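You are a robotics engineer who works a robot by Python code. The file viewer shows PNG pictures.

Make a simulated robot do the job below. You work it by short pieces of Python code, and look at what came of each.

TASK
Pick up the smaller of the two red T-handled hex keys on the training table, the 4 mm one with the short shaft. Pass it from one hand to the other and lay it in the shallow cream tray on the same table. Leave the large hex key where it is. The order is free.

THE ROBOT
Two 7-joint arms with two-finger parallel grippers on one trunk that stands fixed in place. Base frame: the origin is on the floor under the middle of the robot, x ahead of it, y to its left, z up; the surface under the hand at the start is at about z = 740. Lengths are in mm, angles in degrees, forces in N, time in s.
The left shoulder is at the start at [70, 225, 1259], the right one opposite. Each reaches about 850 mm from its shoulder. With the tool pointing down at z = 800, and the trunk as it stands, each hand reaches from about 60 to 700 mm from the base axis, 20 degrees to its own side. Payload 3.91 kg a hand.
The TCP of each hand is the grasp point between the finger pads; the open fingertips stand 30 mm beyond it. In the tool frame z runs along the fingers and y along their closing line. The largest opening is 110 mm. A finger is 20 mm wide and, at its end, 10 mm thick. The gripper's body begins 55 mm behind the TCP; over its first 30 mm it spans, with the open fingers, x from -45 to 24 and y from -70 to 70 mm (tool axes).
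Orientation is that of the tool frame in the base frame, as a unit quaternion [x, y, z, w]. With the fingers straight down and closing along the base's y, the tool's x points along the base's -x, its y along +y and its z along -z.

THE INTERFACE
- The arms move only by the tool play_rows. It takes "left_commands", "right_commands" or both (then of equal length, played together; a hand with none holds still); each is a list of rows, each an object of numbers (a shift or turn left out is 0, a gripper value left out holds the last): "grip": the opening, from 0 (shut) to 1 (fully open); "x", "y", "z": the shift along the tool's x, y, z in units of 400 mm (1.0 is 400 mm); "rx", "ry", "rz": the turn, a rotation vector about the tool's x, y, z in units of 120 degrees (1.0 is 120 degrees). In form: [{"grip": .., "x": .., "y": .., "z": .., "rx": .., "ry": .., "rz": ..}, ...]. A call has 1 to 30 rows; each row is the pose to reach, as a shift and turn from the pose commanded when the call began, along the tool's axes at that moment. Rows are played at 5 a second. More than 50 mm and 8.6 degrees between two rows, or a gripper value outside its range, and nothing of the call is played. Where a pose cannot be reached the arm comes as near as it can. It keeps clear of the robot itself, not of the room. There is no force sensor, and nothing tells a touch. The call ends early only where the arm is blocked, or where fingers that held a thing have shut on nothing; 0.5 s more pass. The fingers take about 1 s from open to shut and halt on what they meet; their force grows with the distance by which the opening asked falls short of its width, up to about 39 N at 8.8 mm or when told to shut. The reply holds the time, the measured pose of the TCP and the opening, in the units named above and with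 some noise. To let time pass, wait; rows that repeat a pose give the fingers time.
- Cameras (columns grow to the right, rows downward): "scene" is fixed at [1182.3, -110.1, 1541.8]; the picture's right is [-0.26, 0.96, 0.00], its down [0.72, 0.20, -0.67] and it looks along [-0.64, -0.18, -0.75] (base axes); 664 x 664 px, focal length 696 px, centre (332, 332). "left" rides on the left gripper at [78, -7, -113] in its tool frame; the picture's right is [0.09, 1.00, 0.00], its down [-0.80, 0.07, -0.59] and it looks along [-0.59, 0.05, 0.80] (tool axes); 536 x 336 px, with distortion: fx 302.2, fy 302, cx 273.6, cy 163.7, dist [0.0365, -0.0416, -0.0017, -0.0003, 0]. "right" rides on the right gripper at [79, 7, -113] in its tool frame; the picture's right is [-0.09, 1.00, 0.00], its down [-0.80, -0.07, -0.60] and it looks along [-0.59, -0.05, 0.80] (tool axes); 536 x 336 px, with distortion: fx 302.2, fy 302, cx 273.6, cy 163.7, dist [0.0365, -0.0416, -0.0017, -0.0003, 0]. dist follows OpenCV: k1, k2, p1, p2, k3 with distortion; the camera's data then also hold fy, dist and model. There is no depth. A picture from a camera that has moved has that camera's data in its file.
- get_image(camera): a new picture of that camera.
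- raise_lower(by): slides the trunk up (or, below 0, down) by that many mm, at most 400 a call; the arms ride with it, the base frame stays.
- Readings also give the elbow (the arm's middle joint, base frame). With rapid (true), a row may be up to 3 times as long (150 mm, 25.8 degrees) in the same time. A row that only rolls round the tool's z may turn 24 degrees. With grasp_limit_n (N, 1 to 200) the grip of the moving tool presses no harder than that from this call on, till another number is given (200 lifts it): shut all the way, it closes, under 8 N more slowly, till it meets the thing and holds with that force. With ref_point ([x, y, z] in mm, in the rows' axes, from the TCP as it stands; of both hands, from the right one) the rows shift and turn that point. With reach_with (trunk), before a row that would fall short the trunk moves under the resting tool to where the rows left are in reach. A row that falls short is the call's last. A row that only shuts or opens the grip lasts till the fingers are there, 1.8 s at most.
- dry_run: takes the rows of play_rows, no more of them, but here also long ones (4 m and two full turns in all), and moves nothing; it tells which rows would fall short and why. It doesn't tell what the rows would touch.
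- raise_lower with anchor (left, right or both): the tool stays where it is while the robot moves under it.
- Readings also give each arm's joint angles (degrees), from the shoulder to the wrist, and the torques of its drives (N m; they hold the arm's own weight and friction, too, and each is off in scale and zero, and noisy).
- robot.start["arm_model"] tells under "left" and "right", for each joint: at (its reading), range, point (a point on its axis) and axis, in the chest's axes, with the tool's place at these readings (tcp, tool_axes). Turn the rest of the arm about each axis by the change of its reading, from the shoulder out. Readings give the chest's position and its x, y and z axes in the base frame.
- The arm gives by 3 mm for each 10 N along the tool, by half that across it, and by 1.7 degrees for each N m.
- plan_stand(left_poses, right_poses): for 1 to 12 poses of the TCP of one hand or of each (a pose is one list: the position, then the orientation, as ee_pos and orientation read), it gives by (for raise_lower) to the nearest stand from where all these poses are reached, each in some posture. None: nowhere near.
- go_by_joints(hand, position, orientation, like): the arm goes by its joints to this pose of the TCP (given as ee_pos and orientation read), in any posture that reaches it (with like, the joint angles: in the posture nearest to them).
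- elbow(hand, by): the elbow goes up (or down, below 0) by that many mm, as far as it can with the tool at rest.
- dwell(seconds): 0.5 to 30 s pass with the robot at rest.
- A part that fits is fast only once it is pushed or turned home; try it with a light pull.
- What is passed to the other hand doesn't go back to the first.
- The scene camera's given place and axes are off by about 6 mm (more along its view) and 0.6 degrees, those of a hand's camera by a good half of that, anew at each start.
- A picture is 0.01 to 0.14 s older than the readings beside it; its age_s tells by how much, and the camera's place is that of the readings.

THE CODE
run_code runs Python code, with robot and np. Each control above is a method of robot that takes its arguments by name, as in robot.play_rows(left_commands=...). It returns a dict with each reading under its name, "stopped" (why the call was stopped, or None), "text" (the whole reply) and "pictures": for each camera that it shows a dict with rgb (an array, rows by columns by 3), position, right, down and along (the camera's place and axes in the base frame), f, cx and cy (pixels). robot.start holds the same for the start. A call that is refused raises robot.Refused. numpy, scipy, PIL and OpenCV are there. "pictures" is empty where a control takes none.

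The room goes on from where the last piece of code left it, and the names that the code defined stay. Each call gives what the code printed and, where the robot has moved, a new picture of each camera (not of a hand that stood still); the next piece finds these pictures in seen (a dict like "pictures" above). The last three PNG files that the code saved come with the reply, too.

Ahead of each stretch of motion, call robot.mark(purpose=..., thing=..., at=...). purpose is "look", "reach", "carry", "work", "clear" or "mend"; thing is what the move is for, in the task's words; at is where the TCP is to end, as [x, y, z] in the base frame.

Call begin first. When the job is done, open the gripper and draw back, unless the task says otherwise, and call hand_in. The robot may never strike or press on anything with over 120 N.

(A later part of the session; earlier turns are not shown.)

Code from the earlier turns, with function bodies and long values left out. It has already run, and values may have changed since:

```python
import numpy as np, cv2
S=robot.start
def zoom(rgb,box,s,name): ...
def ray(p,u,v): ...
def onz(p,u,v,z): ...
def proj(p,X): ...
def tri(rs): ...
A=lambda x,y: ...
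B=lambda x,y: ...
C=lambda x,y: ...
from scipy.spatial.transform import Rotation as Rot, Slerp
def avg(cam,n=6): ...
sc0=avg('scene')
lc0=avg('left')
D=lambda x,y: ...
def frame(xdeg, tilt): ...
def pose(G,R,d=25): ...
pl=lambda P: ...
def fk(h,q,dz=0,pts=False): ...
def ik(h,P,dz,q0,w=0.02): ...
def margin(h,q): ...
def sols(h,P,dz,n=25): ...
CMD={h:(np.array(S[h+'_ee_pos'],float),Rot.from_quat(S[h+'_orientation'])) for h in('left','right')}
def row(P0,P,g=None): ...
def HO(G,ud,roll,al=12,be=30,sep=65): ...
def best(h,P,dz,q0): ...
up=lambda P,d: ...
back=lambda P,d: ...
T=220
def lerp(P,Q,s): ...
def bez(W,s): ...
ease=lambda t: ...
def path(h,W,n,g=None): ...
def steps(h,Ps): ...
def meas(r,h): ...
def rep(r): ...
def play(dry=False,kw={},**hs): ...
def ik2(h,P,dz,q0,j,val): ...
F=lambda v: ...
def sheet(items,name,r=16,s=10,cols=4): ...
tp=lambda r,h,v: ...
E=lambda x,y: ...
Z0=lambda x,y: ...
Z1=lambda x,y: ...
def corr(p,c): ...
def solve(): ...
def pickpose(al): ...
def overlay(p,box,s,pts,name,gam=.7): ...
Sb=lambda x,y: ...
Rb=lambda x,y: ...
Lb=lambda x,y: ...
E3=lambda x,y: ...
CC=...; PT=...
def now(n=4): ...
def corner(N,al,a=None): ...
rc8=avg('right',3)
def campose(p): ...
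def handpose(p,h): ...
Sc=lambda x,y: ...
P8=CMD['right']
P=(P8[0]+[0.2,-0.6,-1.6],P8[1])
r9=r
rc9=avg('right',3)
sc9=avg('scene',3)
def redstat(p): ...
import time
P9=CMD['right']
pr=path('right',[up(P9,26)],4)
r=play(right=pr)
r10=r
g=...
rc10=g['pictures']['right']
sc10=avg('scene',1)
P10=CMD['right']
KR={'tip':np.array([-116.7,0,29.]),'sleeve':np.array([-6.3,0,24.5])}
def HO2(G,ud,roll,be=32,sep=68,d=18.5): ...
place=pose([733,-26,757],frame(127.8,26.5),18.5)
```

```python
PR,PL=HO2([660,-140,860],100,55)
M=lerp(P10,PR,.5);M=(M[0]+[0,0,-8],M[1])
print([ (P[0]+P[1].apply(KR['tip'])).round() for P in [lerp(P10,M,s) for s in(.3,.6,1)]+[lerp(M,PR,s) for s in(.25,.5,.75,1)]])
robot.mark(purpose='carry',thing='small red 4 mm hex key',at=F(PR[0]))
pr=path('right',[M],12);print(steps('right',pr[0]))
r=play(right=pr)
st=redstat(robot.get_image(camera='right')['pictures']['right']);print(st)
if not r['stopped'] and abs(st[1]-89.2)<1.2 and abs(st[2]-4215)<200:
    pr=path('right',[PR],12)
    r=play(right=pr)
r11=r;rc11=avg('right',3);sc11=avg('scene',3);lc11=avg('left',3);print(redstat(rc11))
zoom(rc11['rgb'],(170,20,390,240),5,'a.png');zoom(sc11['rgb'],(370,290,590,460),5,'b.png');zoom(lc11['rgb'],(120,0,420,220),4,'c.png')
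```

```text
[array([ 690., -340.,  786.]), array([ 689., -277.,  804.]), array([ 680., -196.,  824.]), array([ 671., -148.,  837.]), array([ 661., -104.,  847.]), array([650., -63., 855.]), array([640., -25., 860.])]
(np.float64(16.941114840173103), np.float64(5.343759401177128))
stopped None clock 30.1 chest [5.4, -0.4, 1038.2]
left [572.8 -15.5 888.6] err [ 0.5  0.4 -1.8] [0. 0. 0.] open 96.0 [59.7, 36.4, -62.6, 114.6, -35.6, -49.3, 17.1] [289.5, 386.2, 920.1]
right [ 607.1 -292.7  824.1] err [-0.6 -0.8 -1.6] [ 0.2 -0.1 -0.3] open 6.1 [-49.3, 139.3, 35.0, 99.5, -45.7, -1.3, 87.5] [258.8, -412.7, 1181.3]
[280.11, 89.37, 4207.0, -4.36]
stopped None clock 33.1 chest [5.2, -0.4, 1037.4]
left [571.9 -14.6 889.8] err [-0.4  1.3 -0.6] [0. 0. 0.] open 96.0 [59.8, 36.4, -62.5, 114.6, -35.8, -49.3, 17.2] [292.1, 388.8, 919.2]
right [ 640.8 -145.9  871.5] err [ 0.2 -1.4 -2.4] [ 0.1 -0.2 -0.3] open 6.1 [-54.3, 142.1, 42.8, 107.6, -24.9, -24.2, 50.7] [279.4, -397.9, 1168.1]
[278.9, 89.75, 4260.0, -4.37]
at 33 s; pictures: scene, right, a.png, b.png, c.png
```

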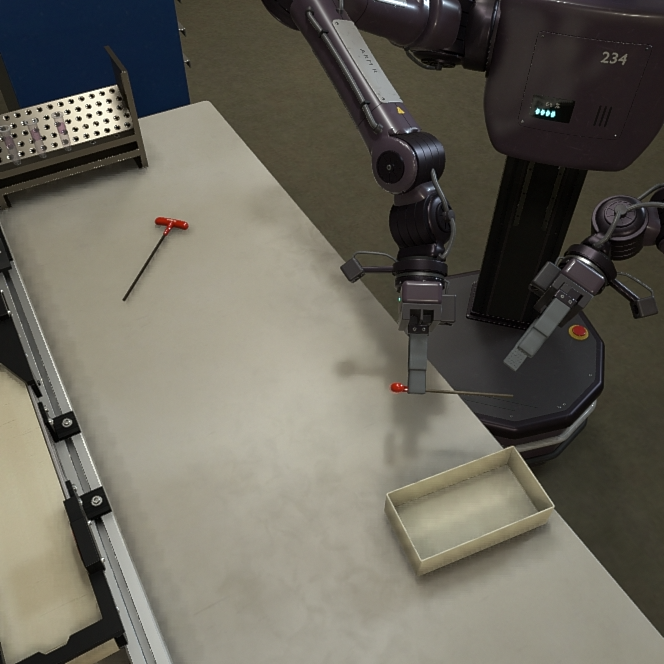

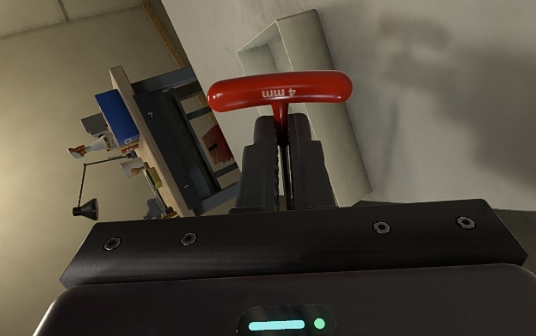

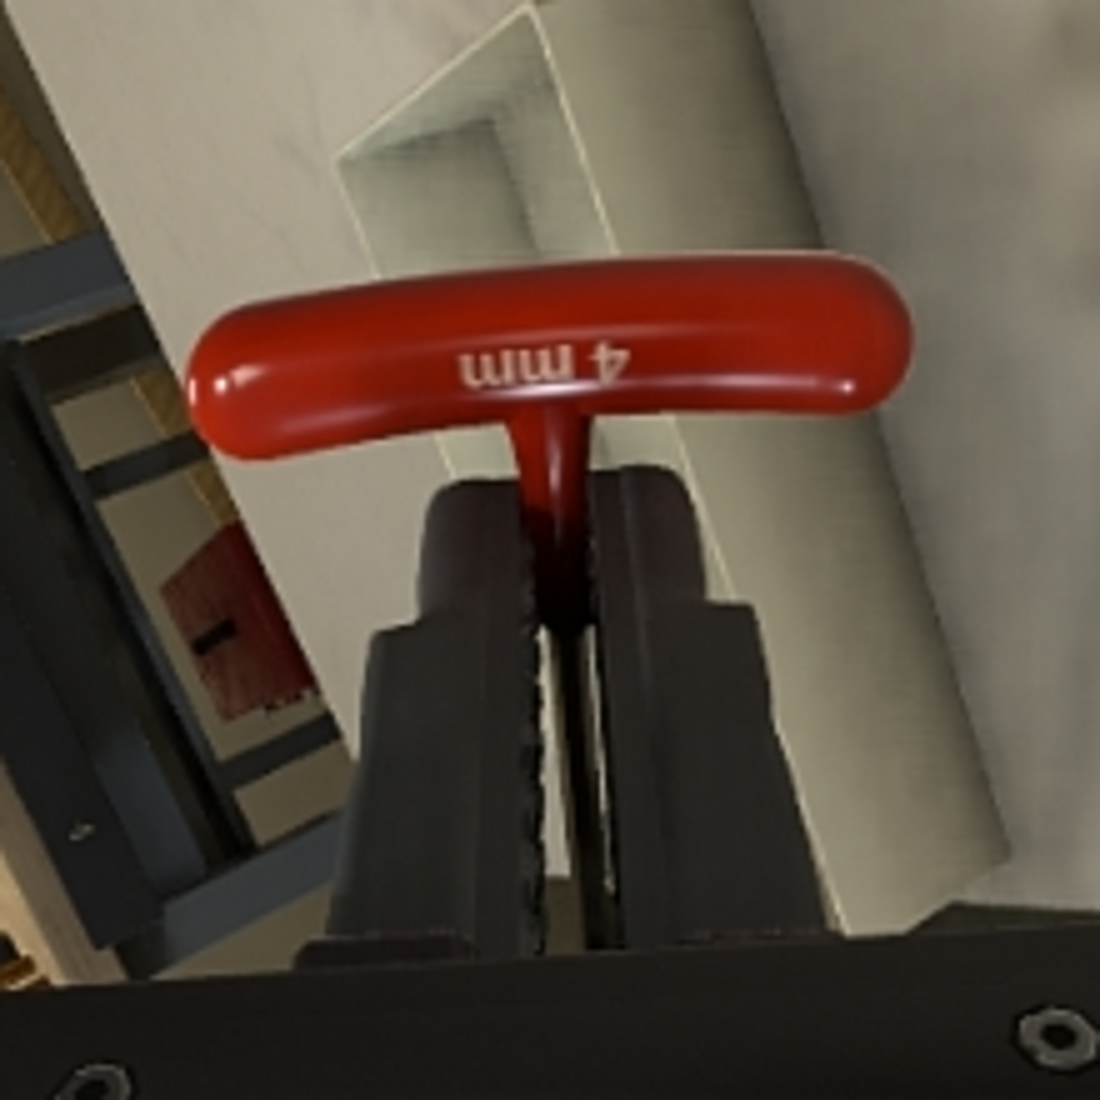

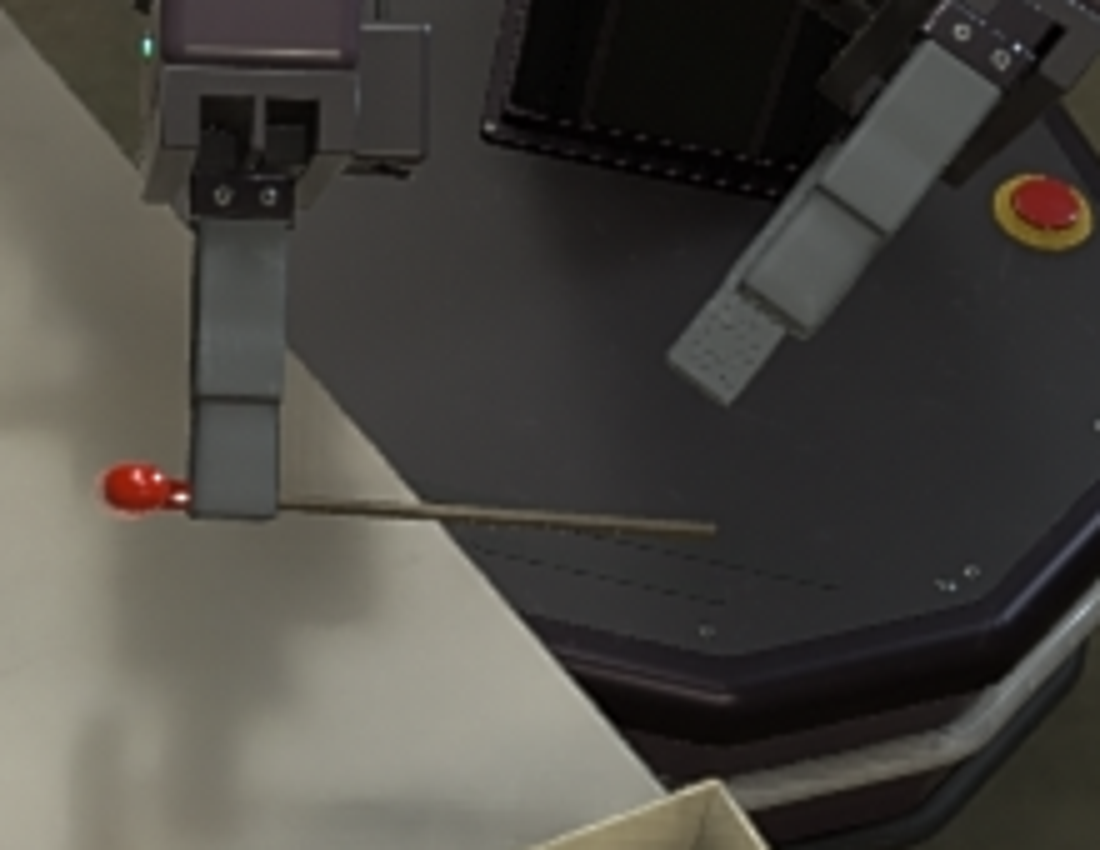

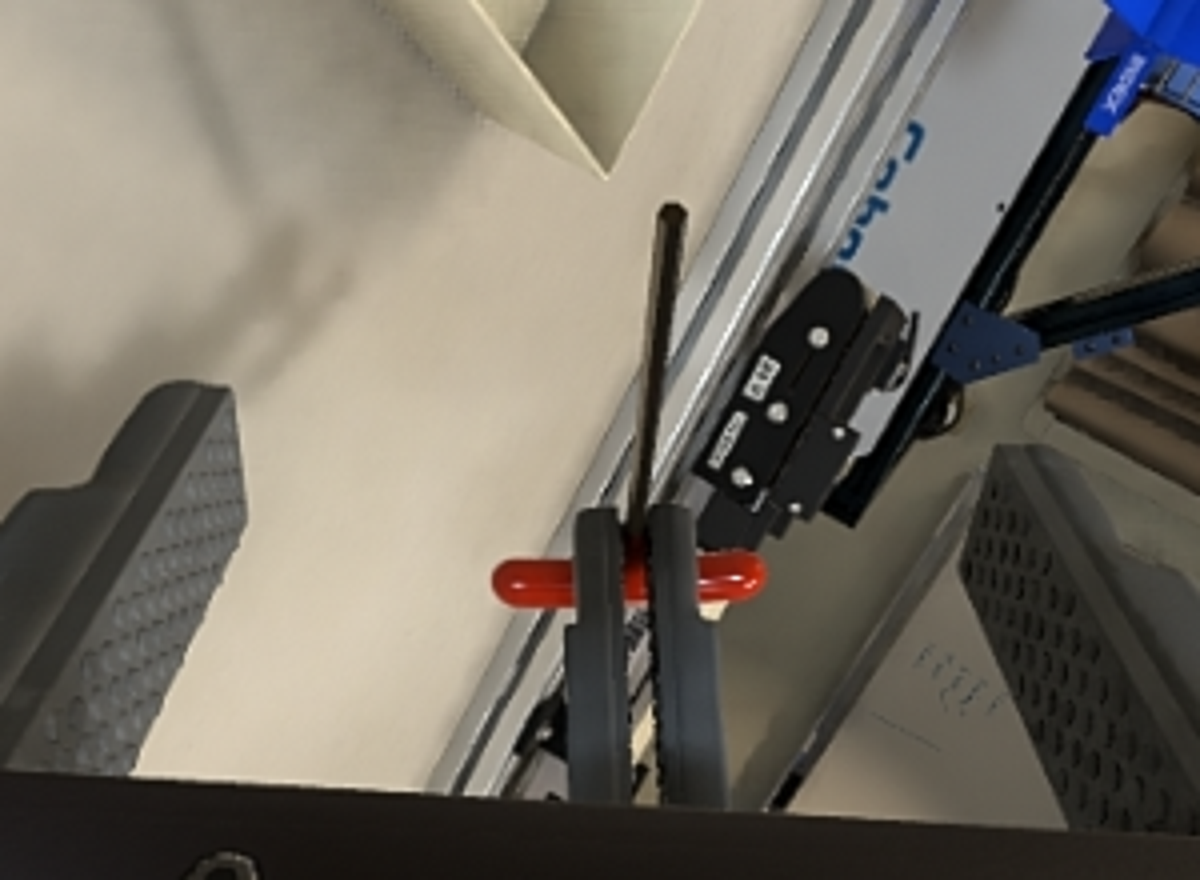

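```python
s11=corr(sc11,CC[0]);l11=corr(lc11,CC[2])
Sd=lambda x,y:np.array([370+x/5-.5,290+y/5-.5])
tipw,e=tri([ray(s11,*Sd(715,528)),ray(l11,*Lb(672,216))]);print(tipw,e,tp(r11,'right',KR['tip']))
hcw,e=tri([ray(s11,*Sd(132,490)),ray(l11,*Lb(630,580))]);print(hcw,e,tp(r11,'right',[27,0,23]))
print(handpose(rc11,'right')[0],handpose(lc11,'left')[0])
c11=corr(rc11,CC[1])
print([(proj(c11,PT[n])+.5-[170,20])*5 for n in('t2','t3','t4','t1')])
uw=tipw-hcw;print(np.linalg.norm(uw));uw/=np.linalg.norm(uw);print(uw*100)
RR=meas(r11,'right')[1];yk=-RR.apply([0,1,0]);yk-=uw*(yk@uw);yk/=np.linalg.norm(yk)
Kw=Rot.from_matrix(np.c_[uw,yk,np.cross(uw,yk)])   # key frame: x to the tip, z = its underside
BE=32;GD=95
RLq=Kw*Rot.from_euler('y',-BE,degrees=True)
PL2=pose(hcw+uw*GD,RLq,18.5);print(PL2[0],PL[0],np.degrees((PL2[1]*PL[1].inv()).as_rotvec()))
CMD['left']=(np.array([572.3,-15.7,890.1]),meas(r11,'left')[1])
pl_=path('left',[back(PL2,45),PL2],10,.2)
print([P[1].inv().apply(hcw+uw*GD-P[0]) for P in pl_[0]])
play(dry=True,left=pl_)
```

```text
[638.5 -25.6 858. ] [np.float64(0.9793131352025152), np.float64(0.979313135202453)] [640.5 -26.4 857.9]
[ 665.4 -166.   856.8] [np.float64(0.4656714354438269), np.float64(0.46567143544382367)] [ 664.7 -168.2  857.7]
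[ 640.3 -144.9  871.8] [571.8 -15.8 892. ]
[array([614.9, 888.3]), array([342.2, 155. ]), array([537.6,  -8.3]), array([858.8, 956.6])]
142.99237775114065
[-18.8  98.2   0.9]
[633.  -65.6 866.7] [633.8 -65.6 869. ] [ 0.5 -0.1  0.8]
[array([-15.3,   6.1,  94.3]), array([-13. ,   5.1,  88.2]), array([-10.2,   3.9,  80.2]), array([-7.4,  2.8, 70.8]), array([-4.8,  1.8, 60.6]), array([-2.7,  1. , 50.1]), array([-1.2,  0.5, 39.9]), array([-0.4,  0.2, 30.7]), array([-0.1,  0. , 23.3]), array([-0. ,  0. , 18.5])]
{'left': array([10.8,  1.1])}
every row is in reach
at 33 s; pictures: scene
```

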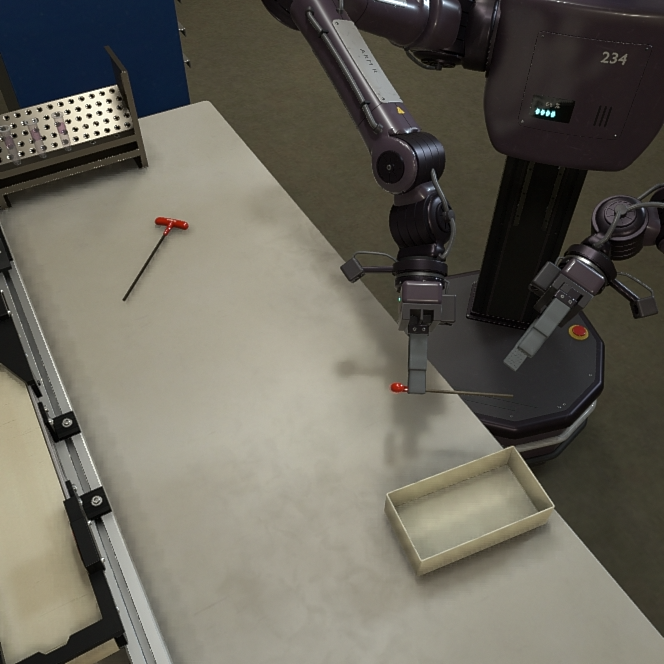

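```python
robot.mark(purpose='reach',thing='small red 4 mm hex key',at=F(PL2[0]))
r=play(left=pl_);r12=r
sc12=avg('scene',3);lc12=avg('left',3)
print(handpose(lc12,'left')[0])
zoom(sc12['rgb'],(370,270,590,440),5,'b.png')
overlay(corr(lc12,CC[2]),(170,0,390,220),5,[tp(r12,'left',v) for v in([0,0,18.5],[9.6,0,12.5],[-9.6,0,24.5],[9.6,11,30.2],[9.6,-11,30.2])],'c.png')
```

```text
stopped None clock 36.0 chest [5.5, -0.8, 1037.4]
left [632.9 -63.6 867. ] err [-0.1  2.   0.3] [-0.1 -0.2 -0.2] open 22.0 [62.8, 22.4, -64.6, 95.5, -34.0, -49.1, 16.1] [328.6, 324.0, 917.8]
right [ 640.9 -146.4  871.5] err [ 0.3 -1.9 -2.4] [ 0.1  0.  -0.3] open 6.1 [-54.2, 142.1, 42.8, 107.6, -25.0, -24.2, 50.8] [277.5, -399.0, 1171.4]
[633.  -64.6 870.6]
at 36 s; pictures: scene, left, b.png, c.png
```

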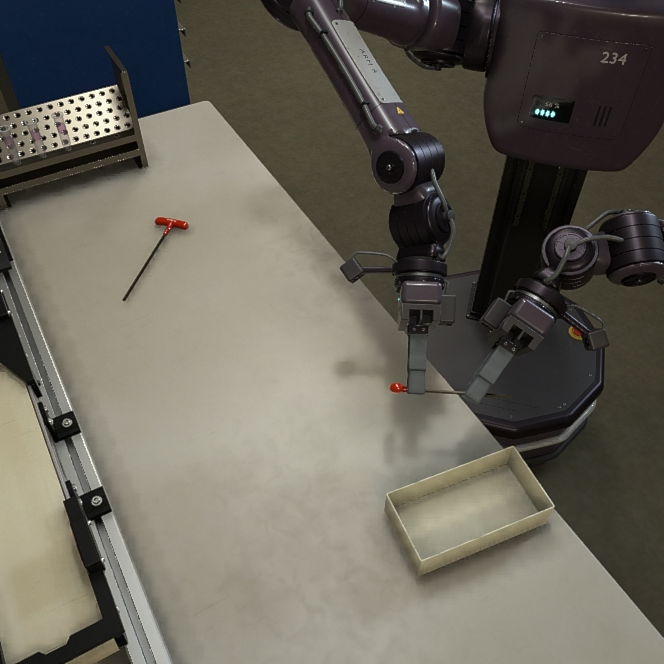

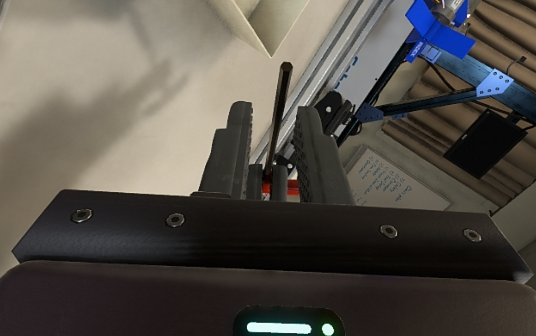

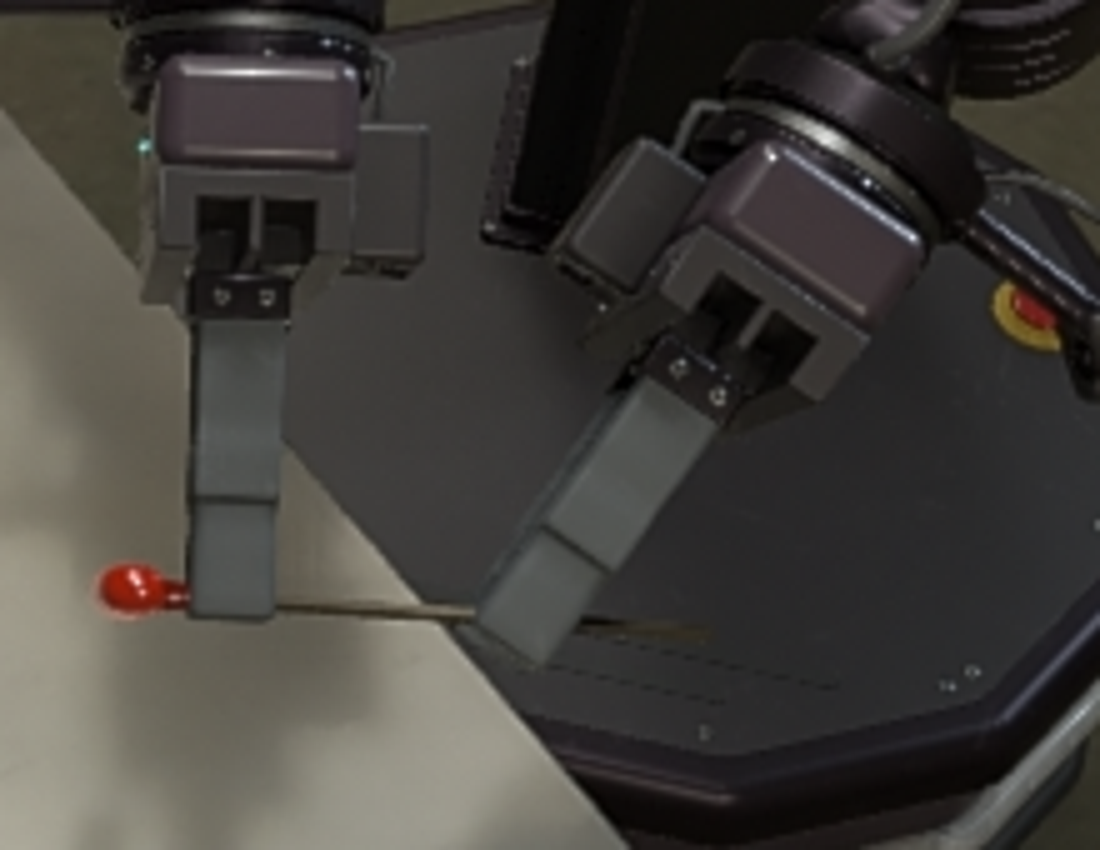

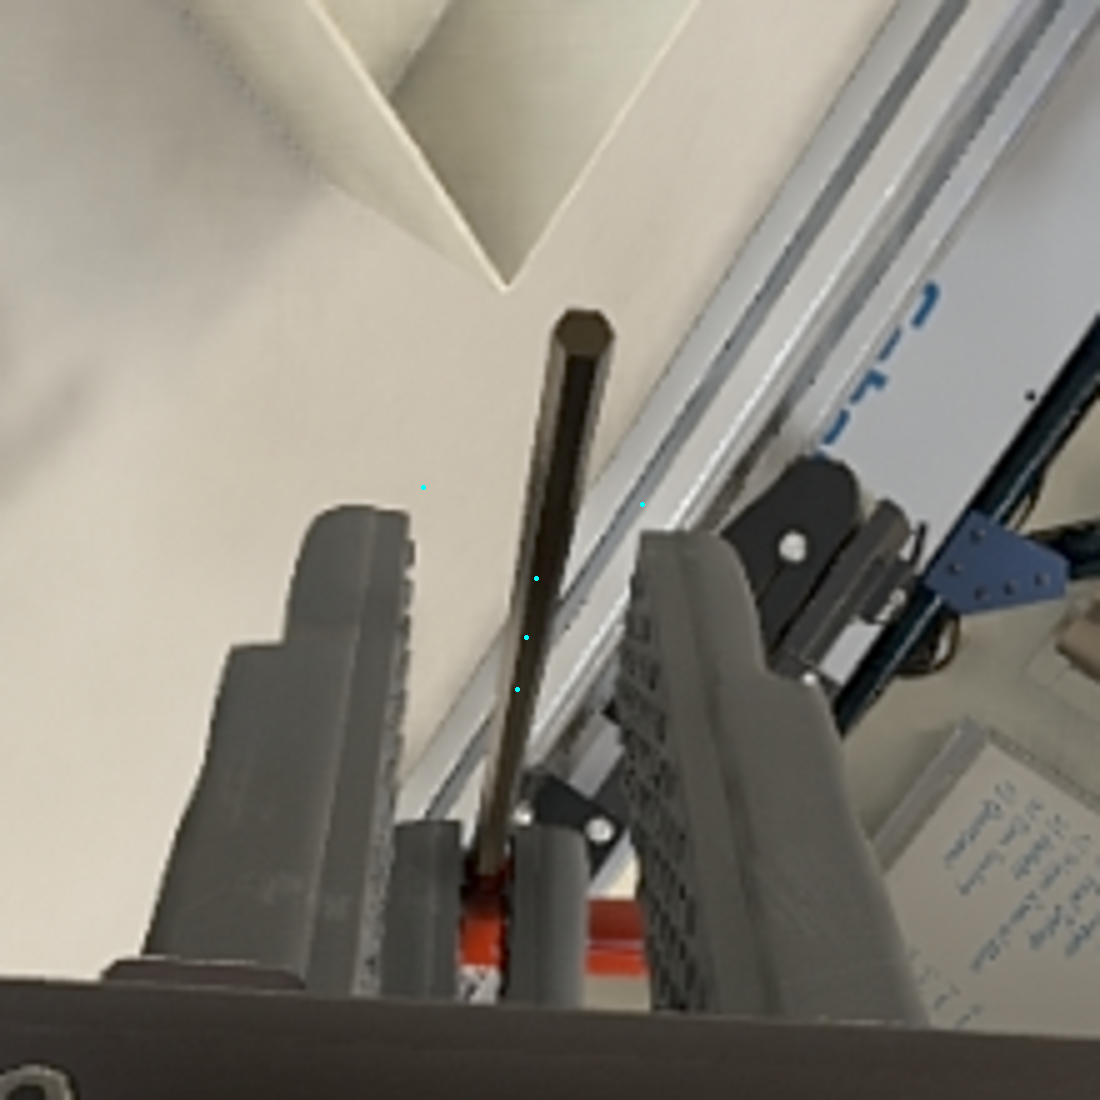

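```python
def toolcam(p,rr,h,c):
    q=corr(p,c);X,R=meas(rr,h);q['position']=R.inv().apply(q['position']-X)
    for k in('right','down','along'):q[k]=R.inv().apply(q[k])
    return q
LT=toolcam(lc0,S,'left',CC[2])
print([(proj(LT,[9.6,y,30.2])+.5-[170,0])*5 for y in(-11,11)])
def shaftpt(px,z0=19.5,be=32):
    o,d=ray(LT,*px);n=np.array([np.sin(np.radians(be)),0,np.cos(np.radians(be))]);return o+d*((np.array([0,0,z0])-o)@n)/(d@n)
print([shaftpt(E(*q)) for q in[(583,333),(553,522),(521,695),(491,870)]])
s12=corr(sc12,CC[0]);X,R=meas(r12,'left')
def inplane(p,px,X,R,y=0):
    o,d=ray(p,*px);o=R.inv().apply(o-X);d=R.inv().apply(d);return o+d*(y-o[1])/d[1]
Se=lambda x,y:np.array([370+x/5-.5,270+y/5-.5])
print([inplane(s12,Se(*q),X,R) for q in[(132,590),(465,612),(710,629)]],[inplane(s12,Se(*q),X,R,19) for q in[(476,622),(546,664)]])
overlay(s12,(445,365,525,420),14,[tp(r12,'left',[x,y,30.2]) for x in(-9.6,9.6) for y in(-11,11,19)],'a.png')
```

```text
[array([417.5, 514. ]), array([635.2, 530.7])]
[array([41.1,  0.7, -6.2]), array([21.1,  0.9,  6.3]), array([-6.7,  0.8, 23.7]), array([-52.9,   0.9,  52.5])]
[array([-81.5,   0. ,  70.6]), array([-11.9,   0. ,  26.9]), array([39. ,  0. , -4.8])] [array([-10.1,  19. ,  29.4]), array([ 9.2, 19. , 27.8])]
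at 36 s; pictures: a.png
```

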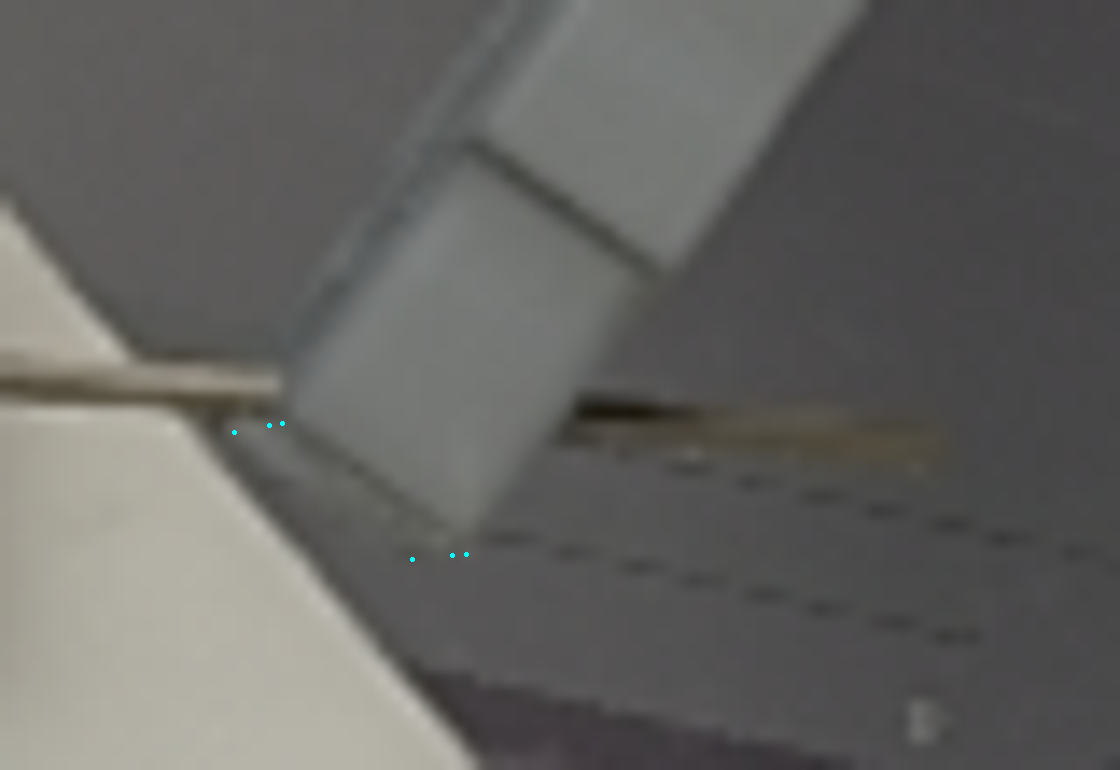

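```python
CMD['left']=meas(r12,'left');X,R=CMD['left']
P=(X+R.apply([0,1.0,3.2]),R)
robot.mark(purpose='reach',thing='small red 4 mm hex key',at=F(P[0]))
r=play(left=([P,P,P],[.17,.14,0.]),kw=dict(grasp_limit_n=20));r13=r
sc13=avg('scene',3);lc13=avg('left',3);rc13=avg('right',2);print(redstat(rc13))
zoom(sc13['rgb'],(385,350,525,420),8,'a.png');zoom(lc13['rgb'],(170,0,390,220),5,'b.png');zoom(rc13['rgb'],(170,20,390,240),5,'c.png')
```

```text
stopped None clock 38.2 chest [5.5, -0.9, 1037.4]
left [634.7 -65.1 866.9] err [-1.3 -0.4  0.6] [0.1 0.2 0.1] open 3.4 [63.0, 21.8, -64.6, 94.5, -34.3, -48.9, 16.0] [330.9, 320.6, 916.2]
right [ 641.2 -146.1  871.3] err [ 0.6 -1.6 -2.6] [-0.1  0.1 -0.3] open 6.1 [-54.2, 142.1, 42.8, 107.6, -25.0, -24.2, 50.7] [277.5, -399.0, 1171.4]
[279.24, 89.64, 4233.0, -4.2]
at 38 s; pictures: scene, left, a.png, b.png, c.png
```

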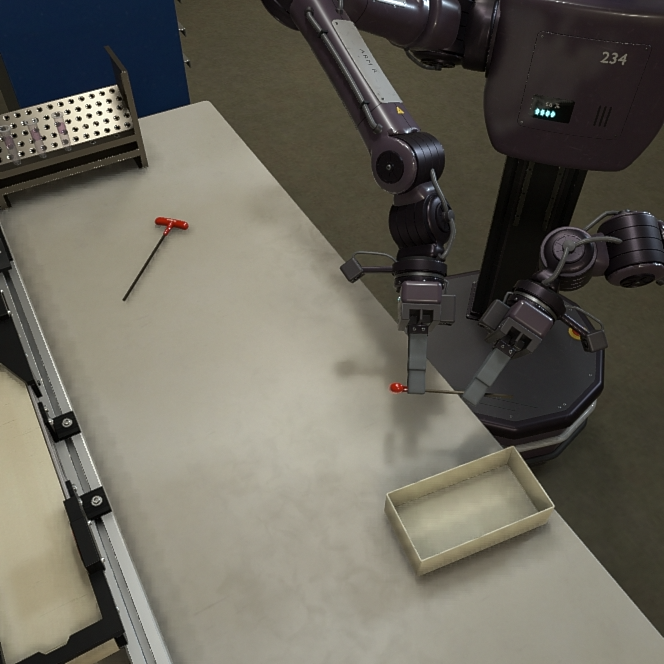

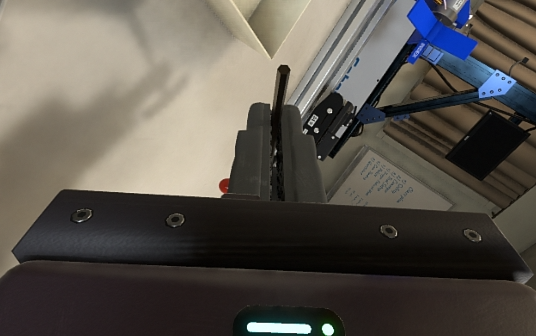

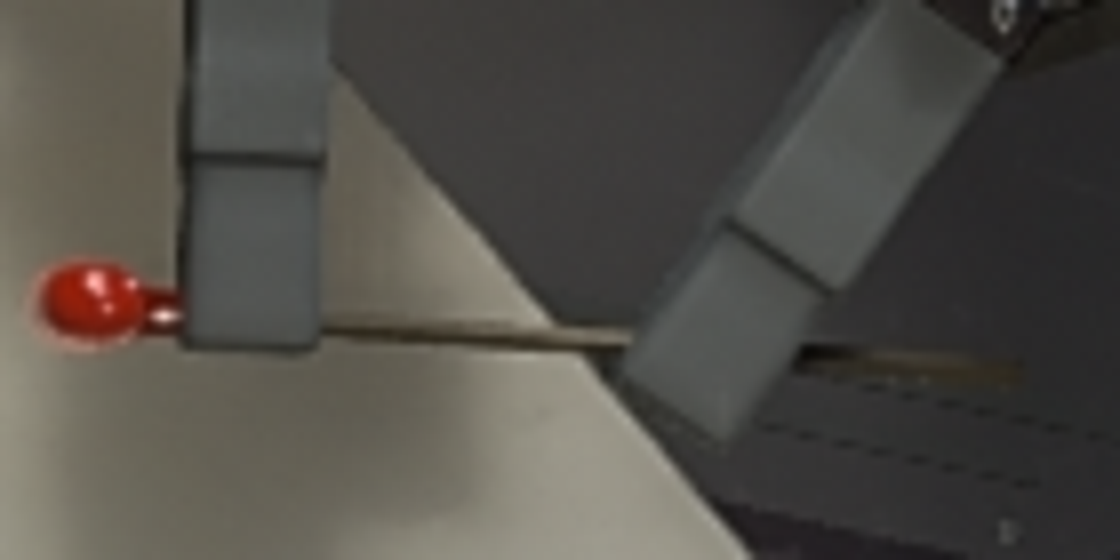

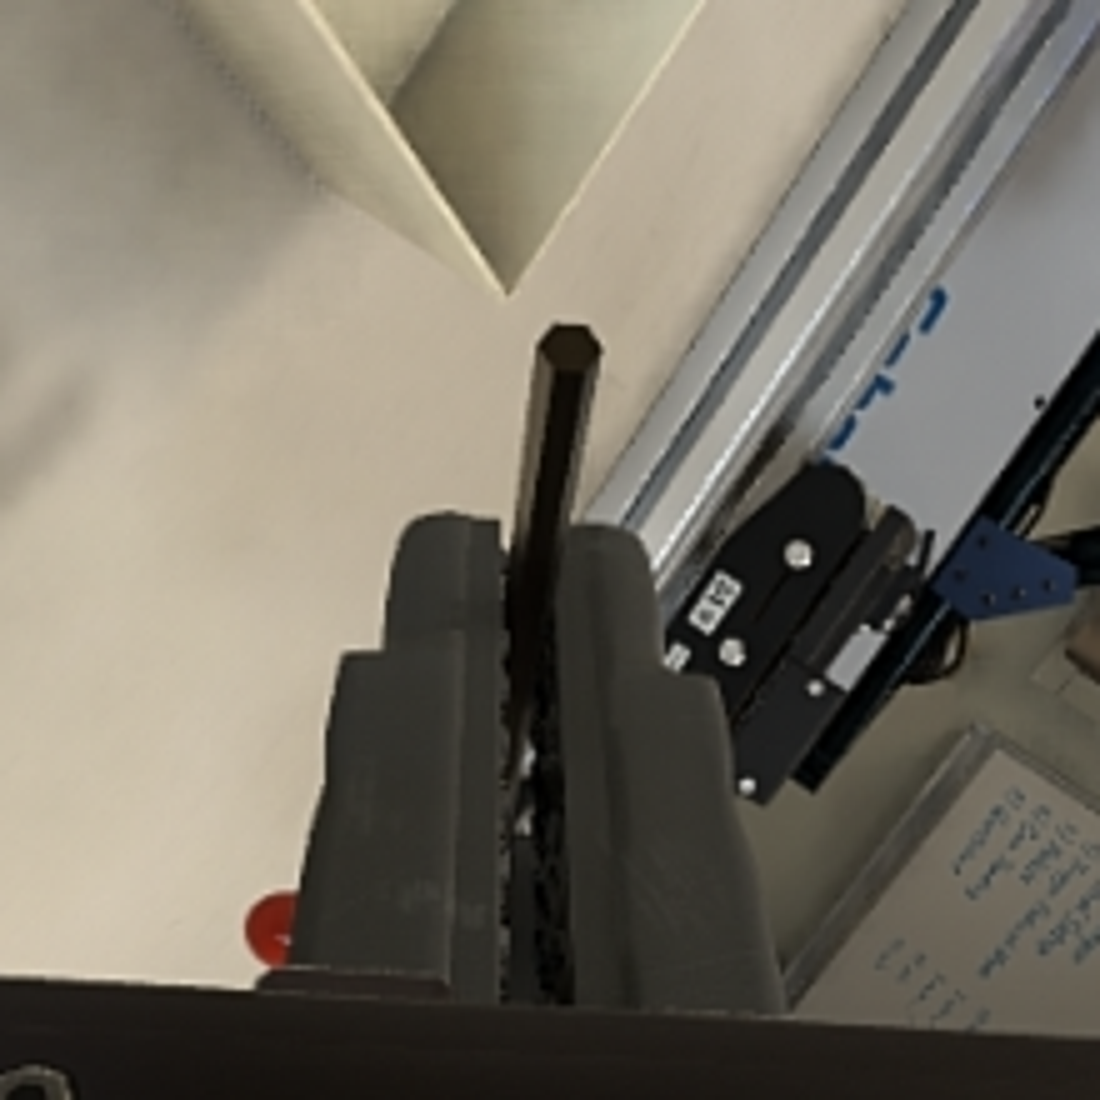

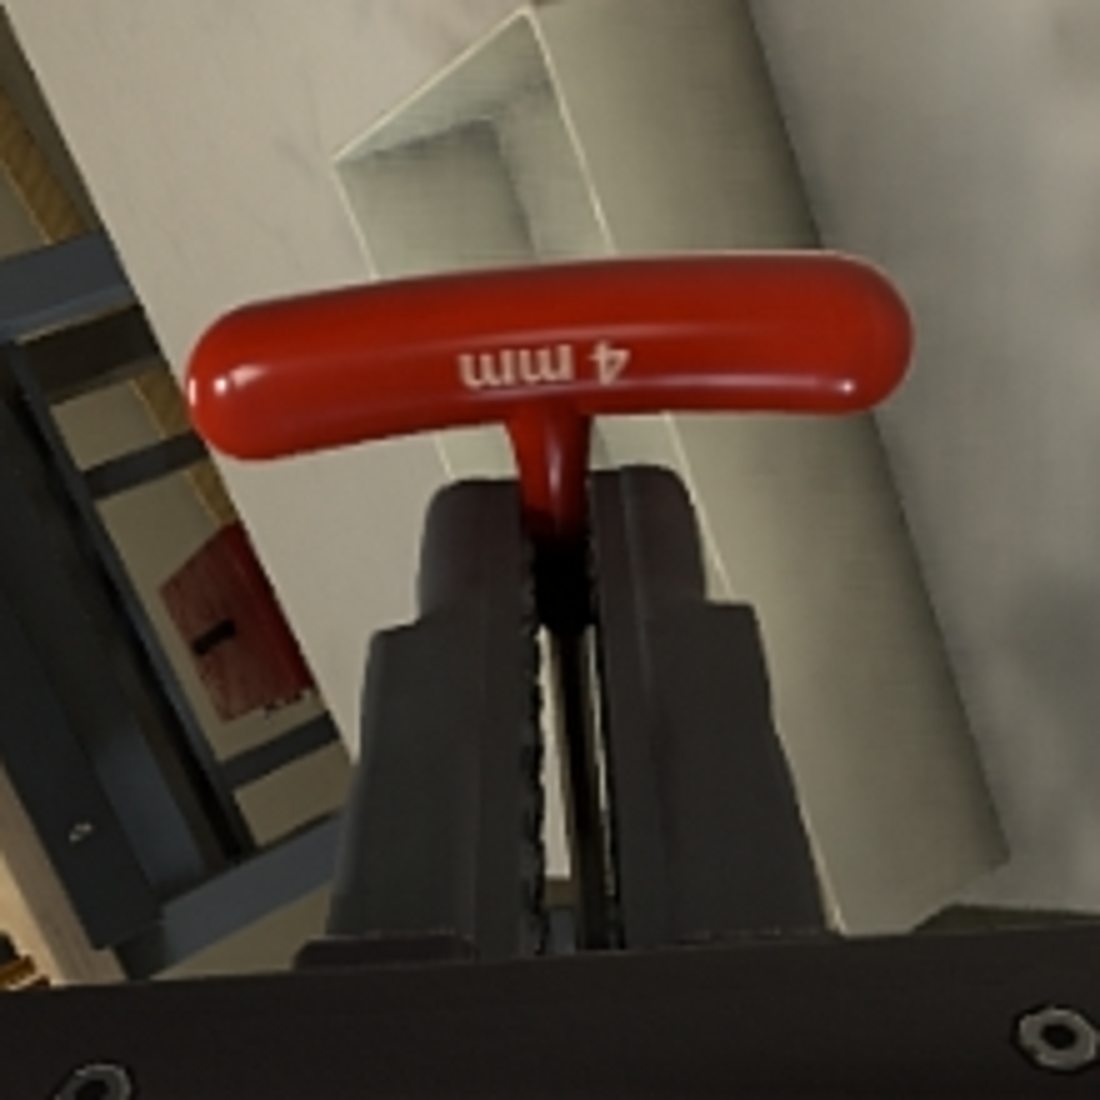

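```python
CMD['right']=meas(r13,'right');X,R=CMD['right']
Pend=(X+R.apply([35,0,-90]),R)
Ps,_=path('right',[back((X,R),55),Pend],7)
pr=([(X,R)]+Ps,[.18,.25,.35,.45,.55,.65,.7,.7])
t=play(dry=True,right=pr)
if 'every row' in t:
    robot.mark(purpose='clear',thing='small red 4 mm hex key',at=F(Pend[0]))
    r=play(right=pr);r14=r
    sc14=avg('scene',3);lc14=avg('left',3);rc14=avg('right',3)
    zoom(sc14['rgb'],(385,350,525,420),8,'a.png');zoom(lc14['rgb'],(170,0,390,220),5,'b.png');zoom(rc14['rgb'],(170,0,390,220),5,'c.png')
```

```text
{'right': array([18.2,  0. ])}
every row is in reach
stopped None clock 40.9 chest [4.7, -2.3, 1036.8]
left [634.8 -65.6 866.7] err [-1.2 -0.9  0.4] [0.2 0.3 0. ] open 3.4 [63.0, 21.7, -64.6, 94.3, -34.4, -48.9, 16.0] [326.5, 319.0, 912.3]
right [ 575.9 -197.5  922.7] err [-0.5 -1.   0.5] [ 0.1 -0.   0.2] open 77.3 [-38.1, 125.4, 38.6, 122.9, -32.6, -21.3, 47.0] [197.8, -462.5, 1173.3]
at 41 s; pictures: scene, right, a.png, b.png, c.png
```

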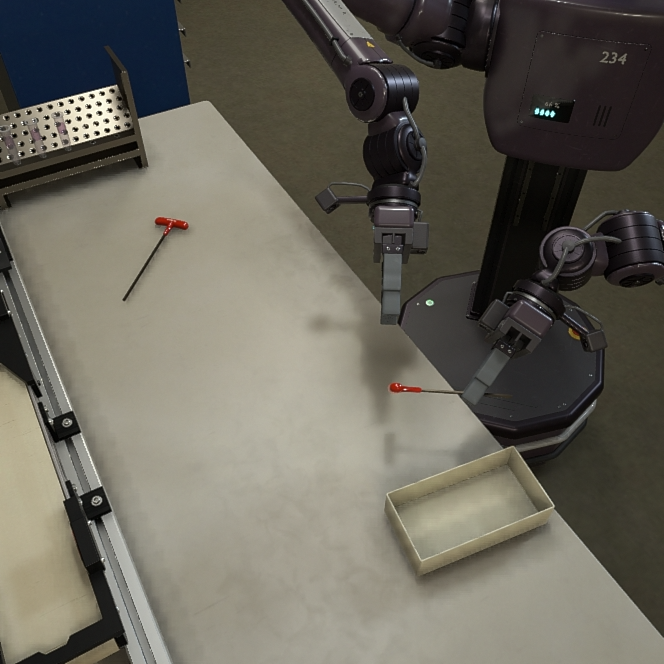

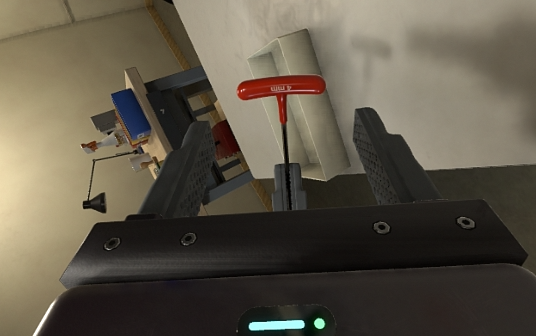

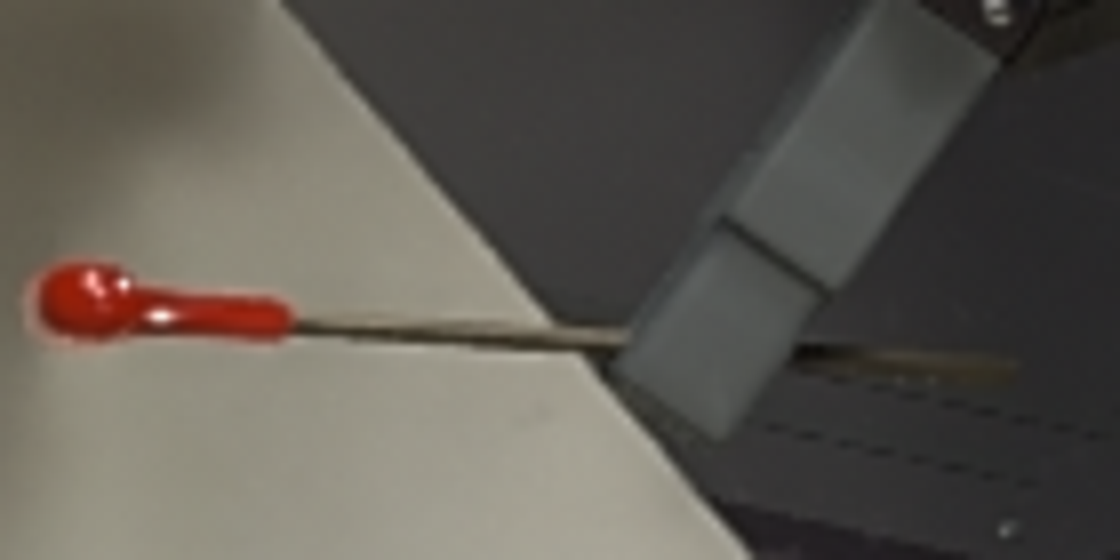

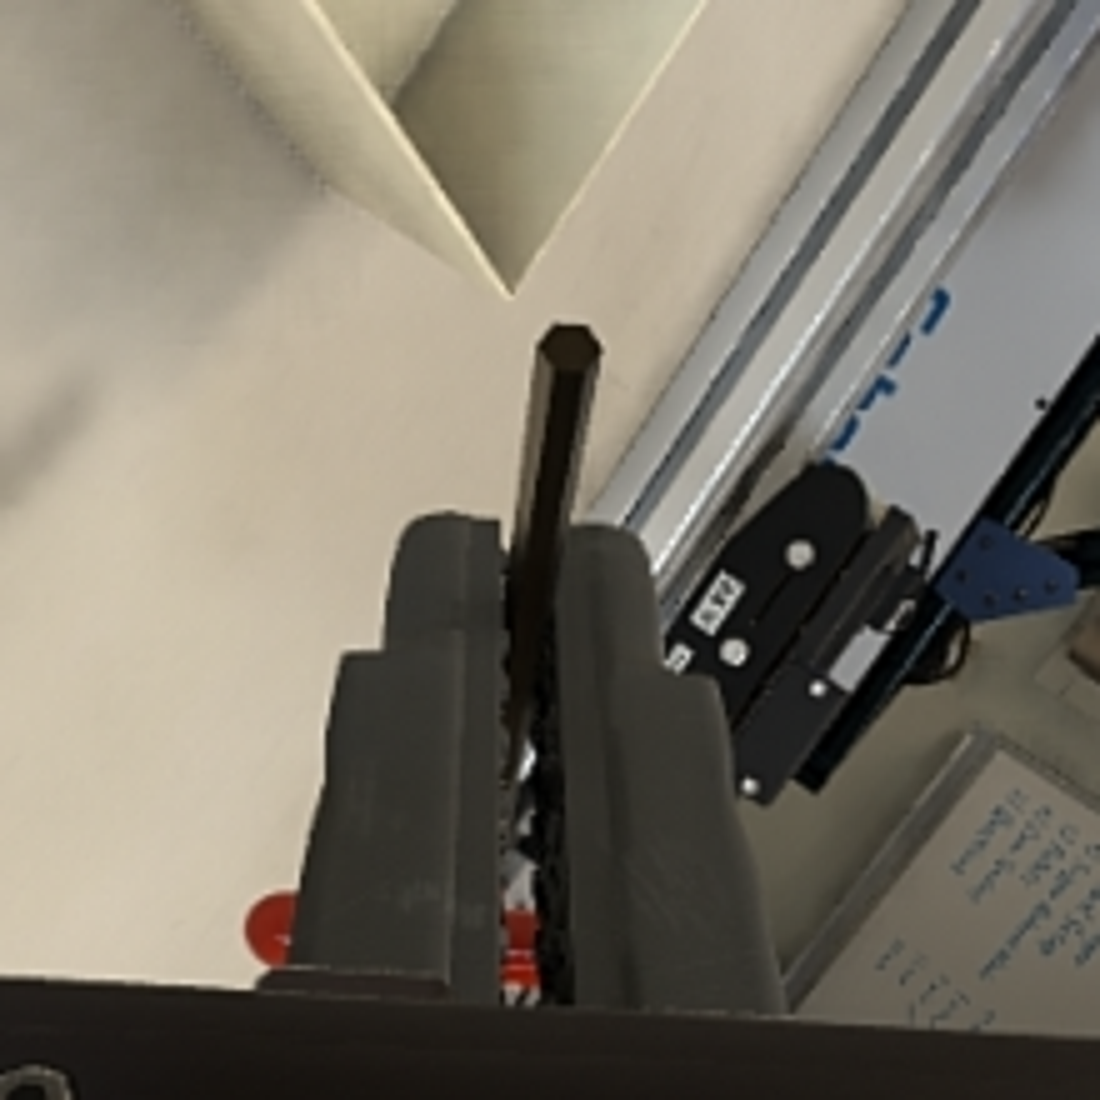

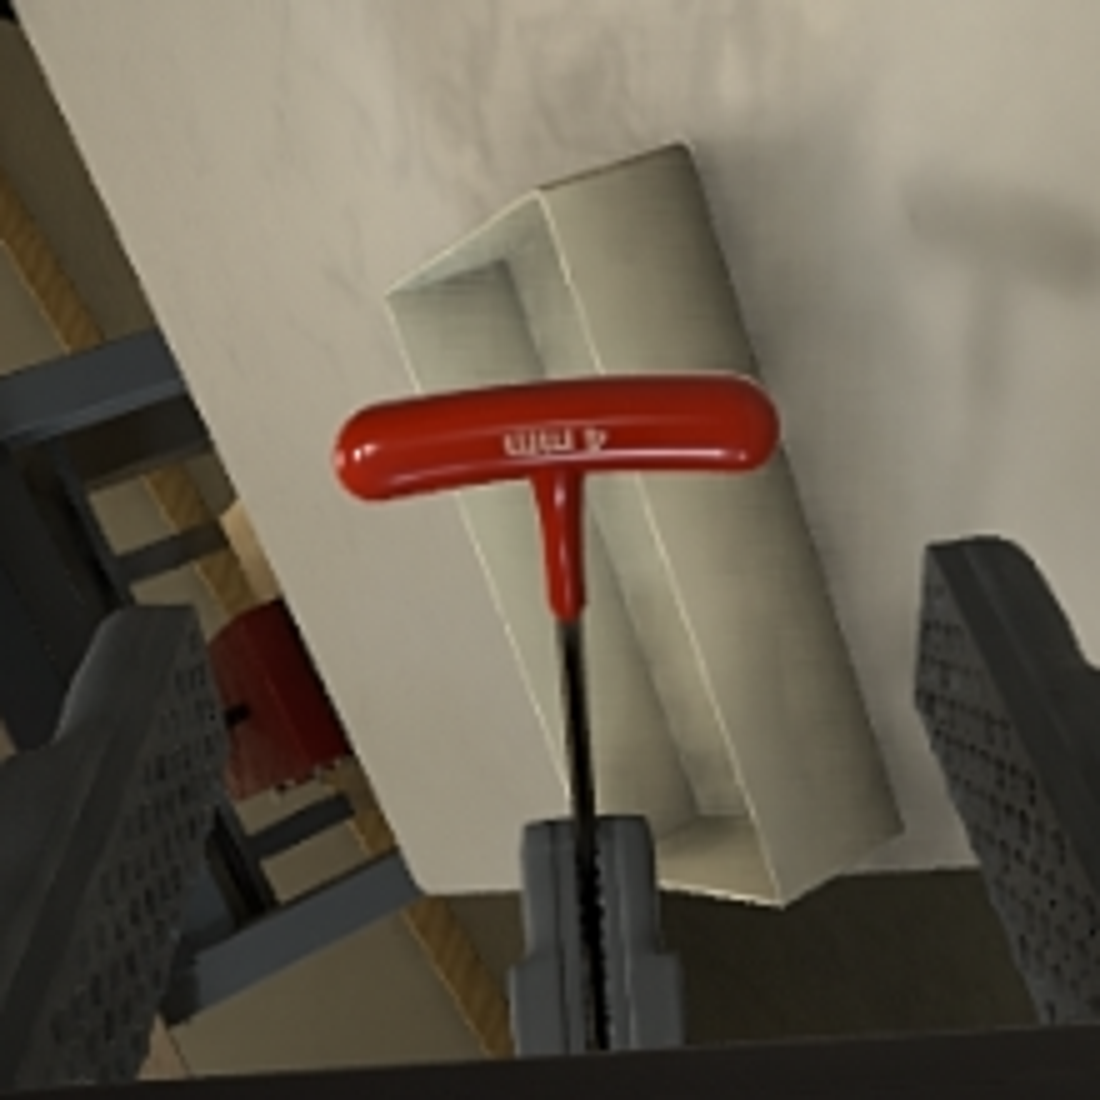

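```python
s14=corr(sc14,CC[0]);c14=corr(rc14,CC[1]);X,R=meas(r14,'left');CMD['left']=(X,R)
Sf=lambda x,y:np.array([385+x/8-.5,350+y/8-.5])
hL=inplane(s14,Sf(80,300),X,R);tL=inplane(s14,Sf(1016,371),X,R);print(hL,tL,[inplane(s14,Sf(*q),X,R,10) for q in[(616,369),(726,441)]])
uL=(tL-hL)/np.linalg.norm(tL-hL);be=np.degrees(np.arctan2(-uL[2],uL[0]));print('be',be,np.linalg.norm(tL-hL),'z at x0',hL[2]-hL[0]*uL[2]/uL[0])
s0c=corr(sc0,CC[0]);l0c=corr(lc0,CC[2])
print('rim',[tri([ray(s0c,*B(*a)),ray(c14,*E(*b))]) for a,b in[((715,83),(782,906)),((260,657),(388,296)),((87,320),(538,191))]])
print('floor',tri([ray(c14,*E(503,260)),ray(l0c,*D(268,645))]),[tri([ray(p,*px),(PT[n],np.array([0,0,1.]))]) for p,px,n in[(c14,E(503,260),'t3'),(c14,E(697,815),'t2'),(s0c,B(690,172),'t1'),(c14,E(688,143),'t4'),(c14,E(905,830),'t1')]])
TC=np.mean([PT[n] for n in('t1','t2','t3','t4')],0);ta=(PT['t1']+PT['t2']-PT['t3']-PT['t4']);ta[2]=0;ta/=np.linalg.norm(ta);tang=np.degrees(np.arctan2(ta[1],ta[0]));print(TC,tang)
for tilt in(24,25,26):
    Rp=frame(tang,tilt);print(tilt,Rp.apply(hL)[2]-7.2-Rp.apply([9.6,0,30.2])[2],Rp.apply(tL-hL)[2])
```

```text
[-82.2   0.   68.5] [40.6  0.  -6.4] [array([-10.1,  10. ,  29.9]), array([ 9.6, 10. , 29.2])]
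be 31.38786578978692 143.83758346071613 z at x0 18.29690960487303
rim [(array([659.7,  -6.7, 781.5]), [np.float64(1.0352395822898381), np.float64(1.0352395822899352)]), (array([841.8, -91.5, 779.6]), [np.float64(1.0729880484448382), np.float64(1.072988048444857)]), (array([ 769.9, -148. ,  781.4]), [np.float64(1.147280342516671), np.float64(1.1472803425166163)])]
floor (array([837.4, -92.6, 743.6]), [np.float64(0.055149390118331226), np.float64(0.055149390118082155)]) [(array([842.1, -91.2, 740.7]), [np.float64(1.2688221587371802), np.float64(1.2688221587372501)]), (array([732.5,  48.4, 741.5]), [np.float64(0.2592768096471926), np.float64(0.2592768096470029)]), (array([661.2,  -6.3, 739.2]), [np.float64(0.7956156841381247), np.float64(0.7956156841381015)]), (array([ 769.8, -148.3,  738.1]), [np.float64(1.022404277378422), np.float64(1.0224042773784658)]), (array([660.5,  -6.8, 737.9]), [np.float64(0.668729128951615), np.float64(0.6687291289514559)])]
[751.6 -50.  781.4] 127.82831132576467
24 -4.808591237021215 18.4954384719423
25 -3.0730733139100934 16.003149123415675
26 -1.3388124926459959 13.505985060640075
at 41 s; pictures: none, as the robot has not moved
```

```python
Rp=frame(tang,25.3);Hc=TC-ta*67;Hc[2]=748.3
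place=(Hc-Rp.apply(hL),Rp);hover=up(place,52);print(place[0])
m=lerp(CMD['left'],hover,.7);m=(np.array([*m[0][:2],868.]),m[1])
pl_=path('left',[m,hover],14)
print([min((P[0]+P[1].apply(v))[2] for v in(hL+[0,35,0],hL-[0,35,0],tL,np.array([9.6,0,30]))).round() for P in pl_[0]])
print(robot.dry_run(left_commands=[row(CMD['left'],P) for P in pl_[0]+[up(place,25),place]])['text'])
t=play(dry=True,left=pl_)
if 'every row' in t:
    robot.mark(purpose='carry',thing='small red 4 mm hex key',at=F(place[0]))
    r=play(left=pl_);r15=r
    sc15=avg('scene',3);lc15=avg('left',3);rc15=avg('right',3)
    zoom(sc15['rgb'],(370,400,590,590),5,'a.png');zoom(lc15['rgb'],(120,0,420,220),4,'b.png');zoom(rc15['rgb'],(170,0,390,220),5,'c.png')
```

```text
[729.1 -21.1 775.1]
[np.float64(830.0), np.float64(831.0), np.float64(832.0), np.float64(833.0), np.float64(833.0), np.float64(831.0), np.float64(829.0), np.float64(824.0), np.float64(818.0), np.float64(813.0), np.float64(808.0), np.float64(803.0), np.float64(799.0), np.float64(796.0)]
every row is in reach
{'left': array([10.9,  6.4])}
every row is in reach
stopped None clock 44.9 chest [5.5, -1.9, 1039.0]
left [730.3 -21.4 827.2] err [ 1.2 -0.3  0.1] [ 0.  -0.2  0.3] open 3.4 [86.3, -10.9, -14.7, 3.3, -54.9, -53.7, 17.2] [363.2, 162.1, 1037.9]
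right [ 575.8 -197.4  922.9] err [-0.6 -0.9  0.7] [ 0.1 -0.   0.2] open 77.3 [-38.1, 125.4, 38.6, 123.0, -32.6, -21.5, 47.1] [195.9, -463.0, 1173.4]
at 45 s; pictures: scene, left, a.png, b.png, c.png
```

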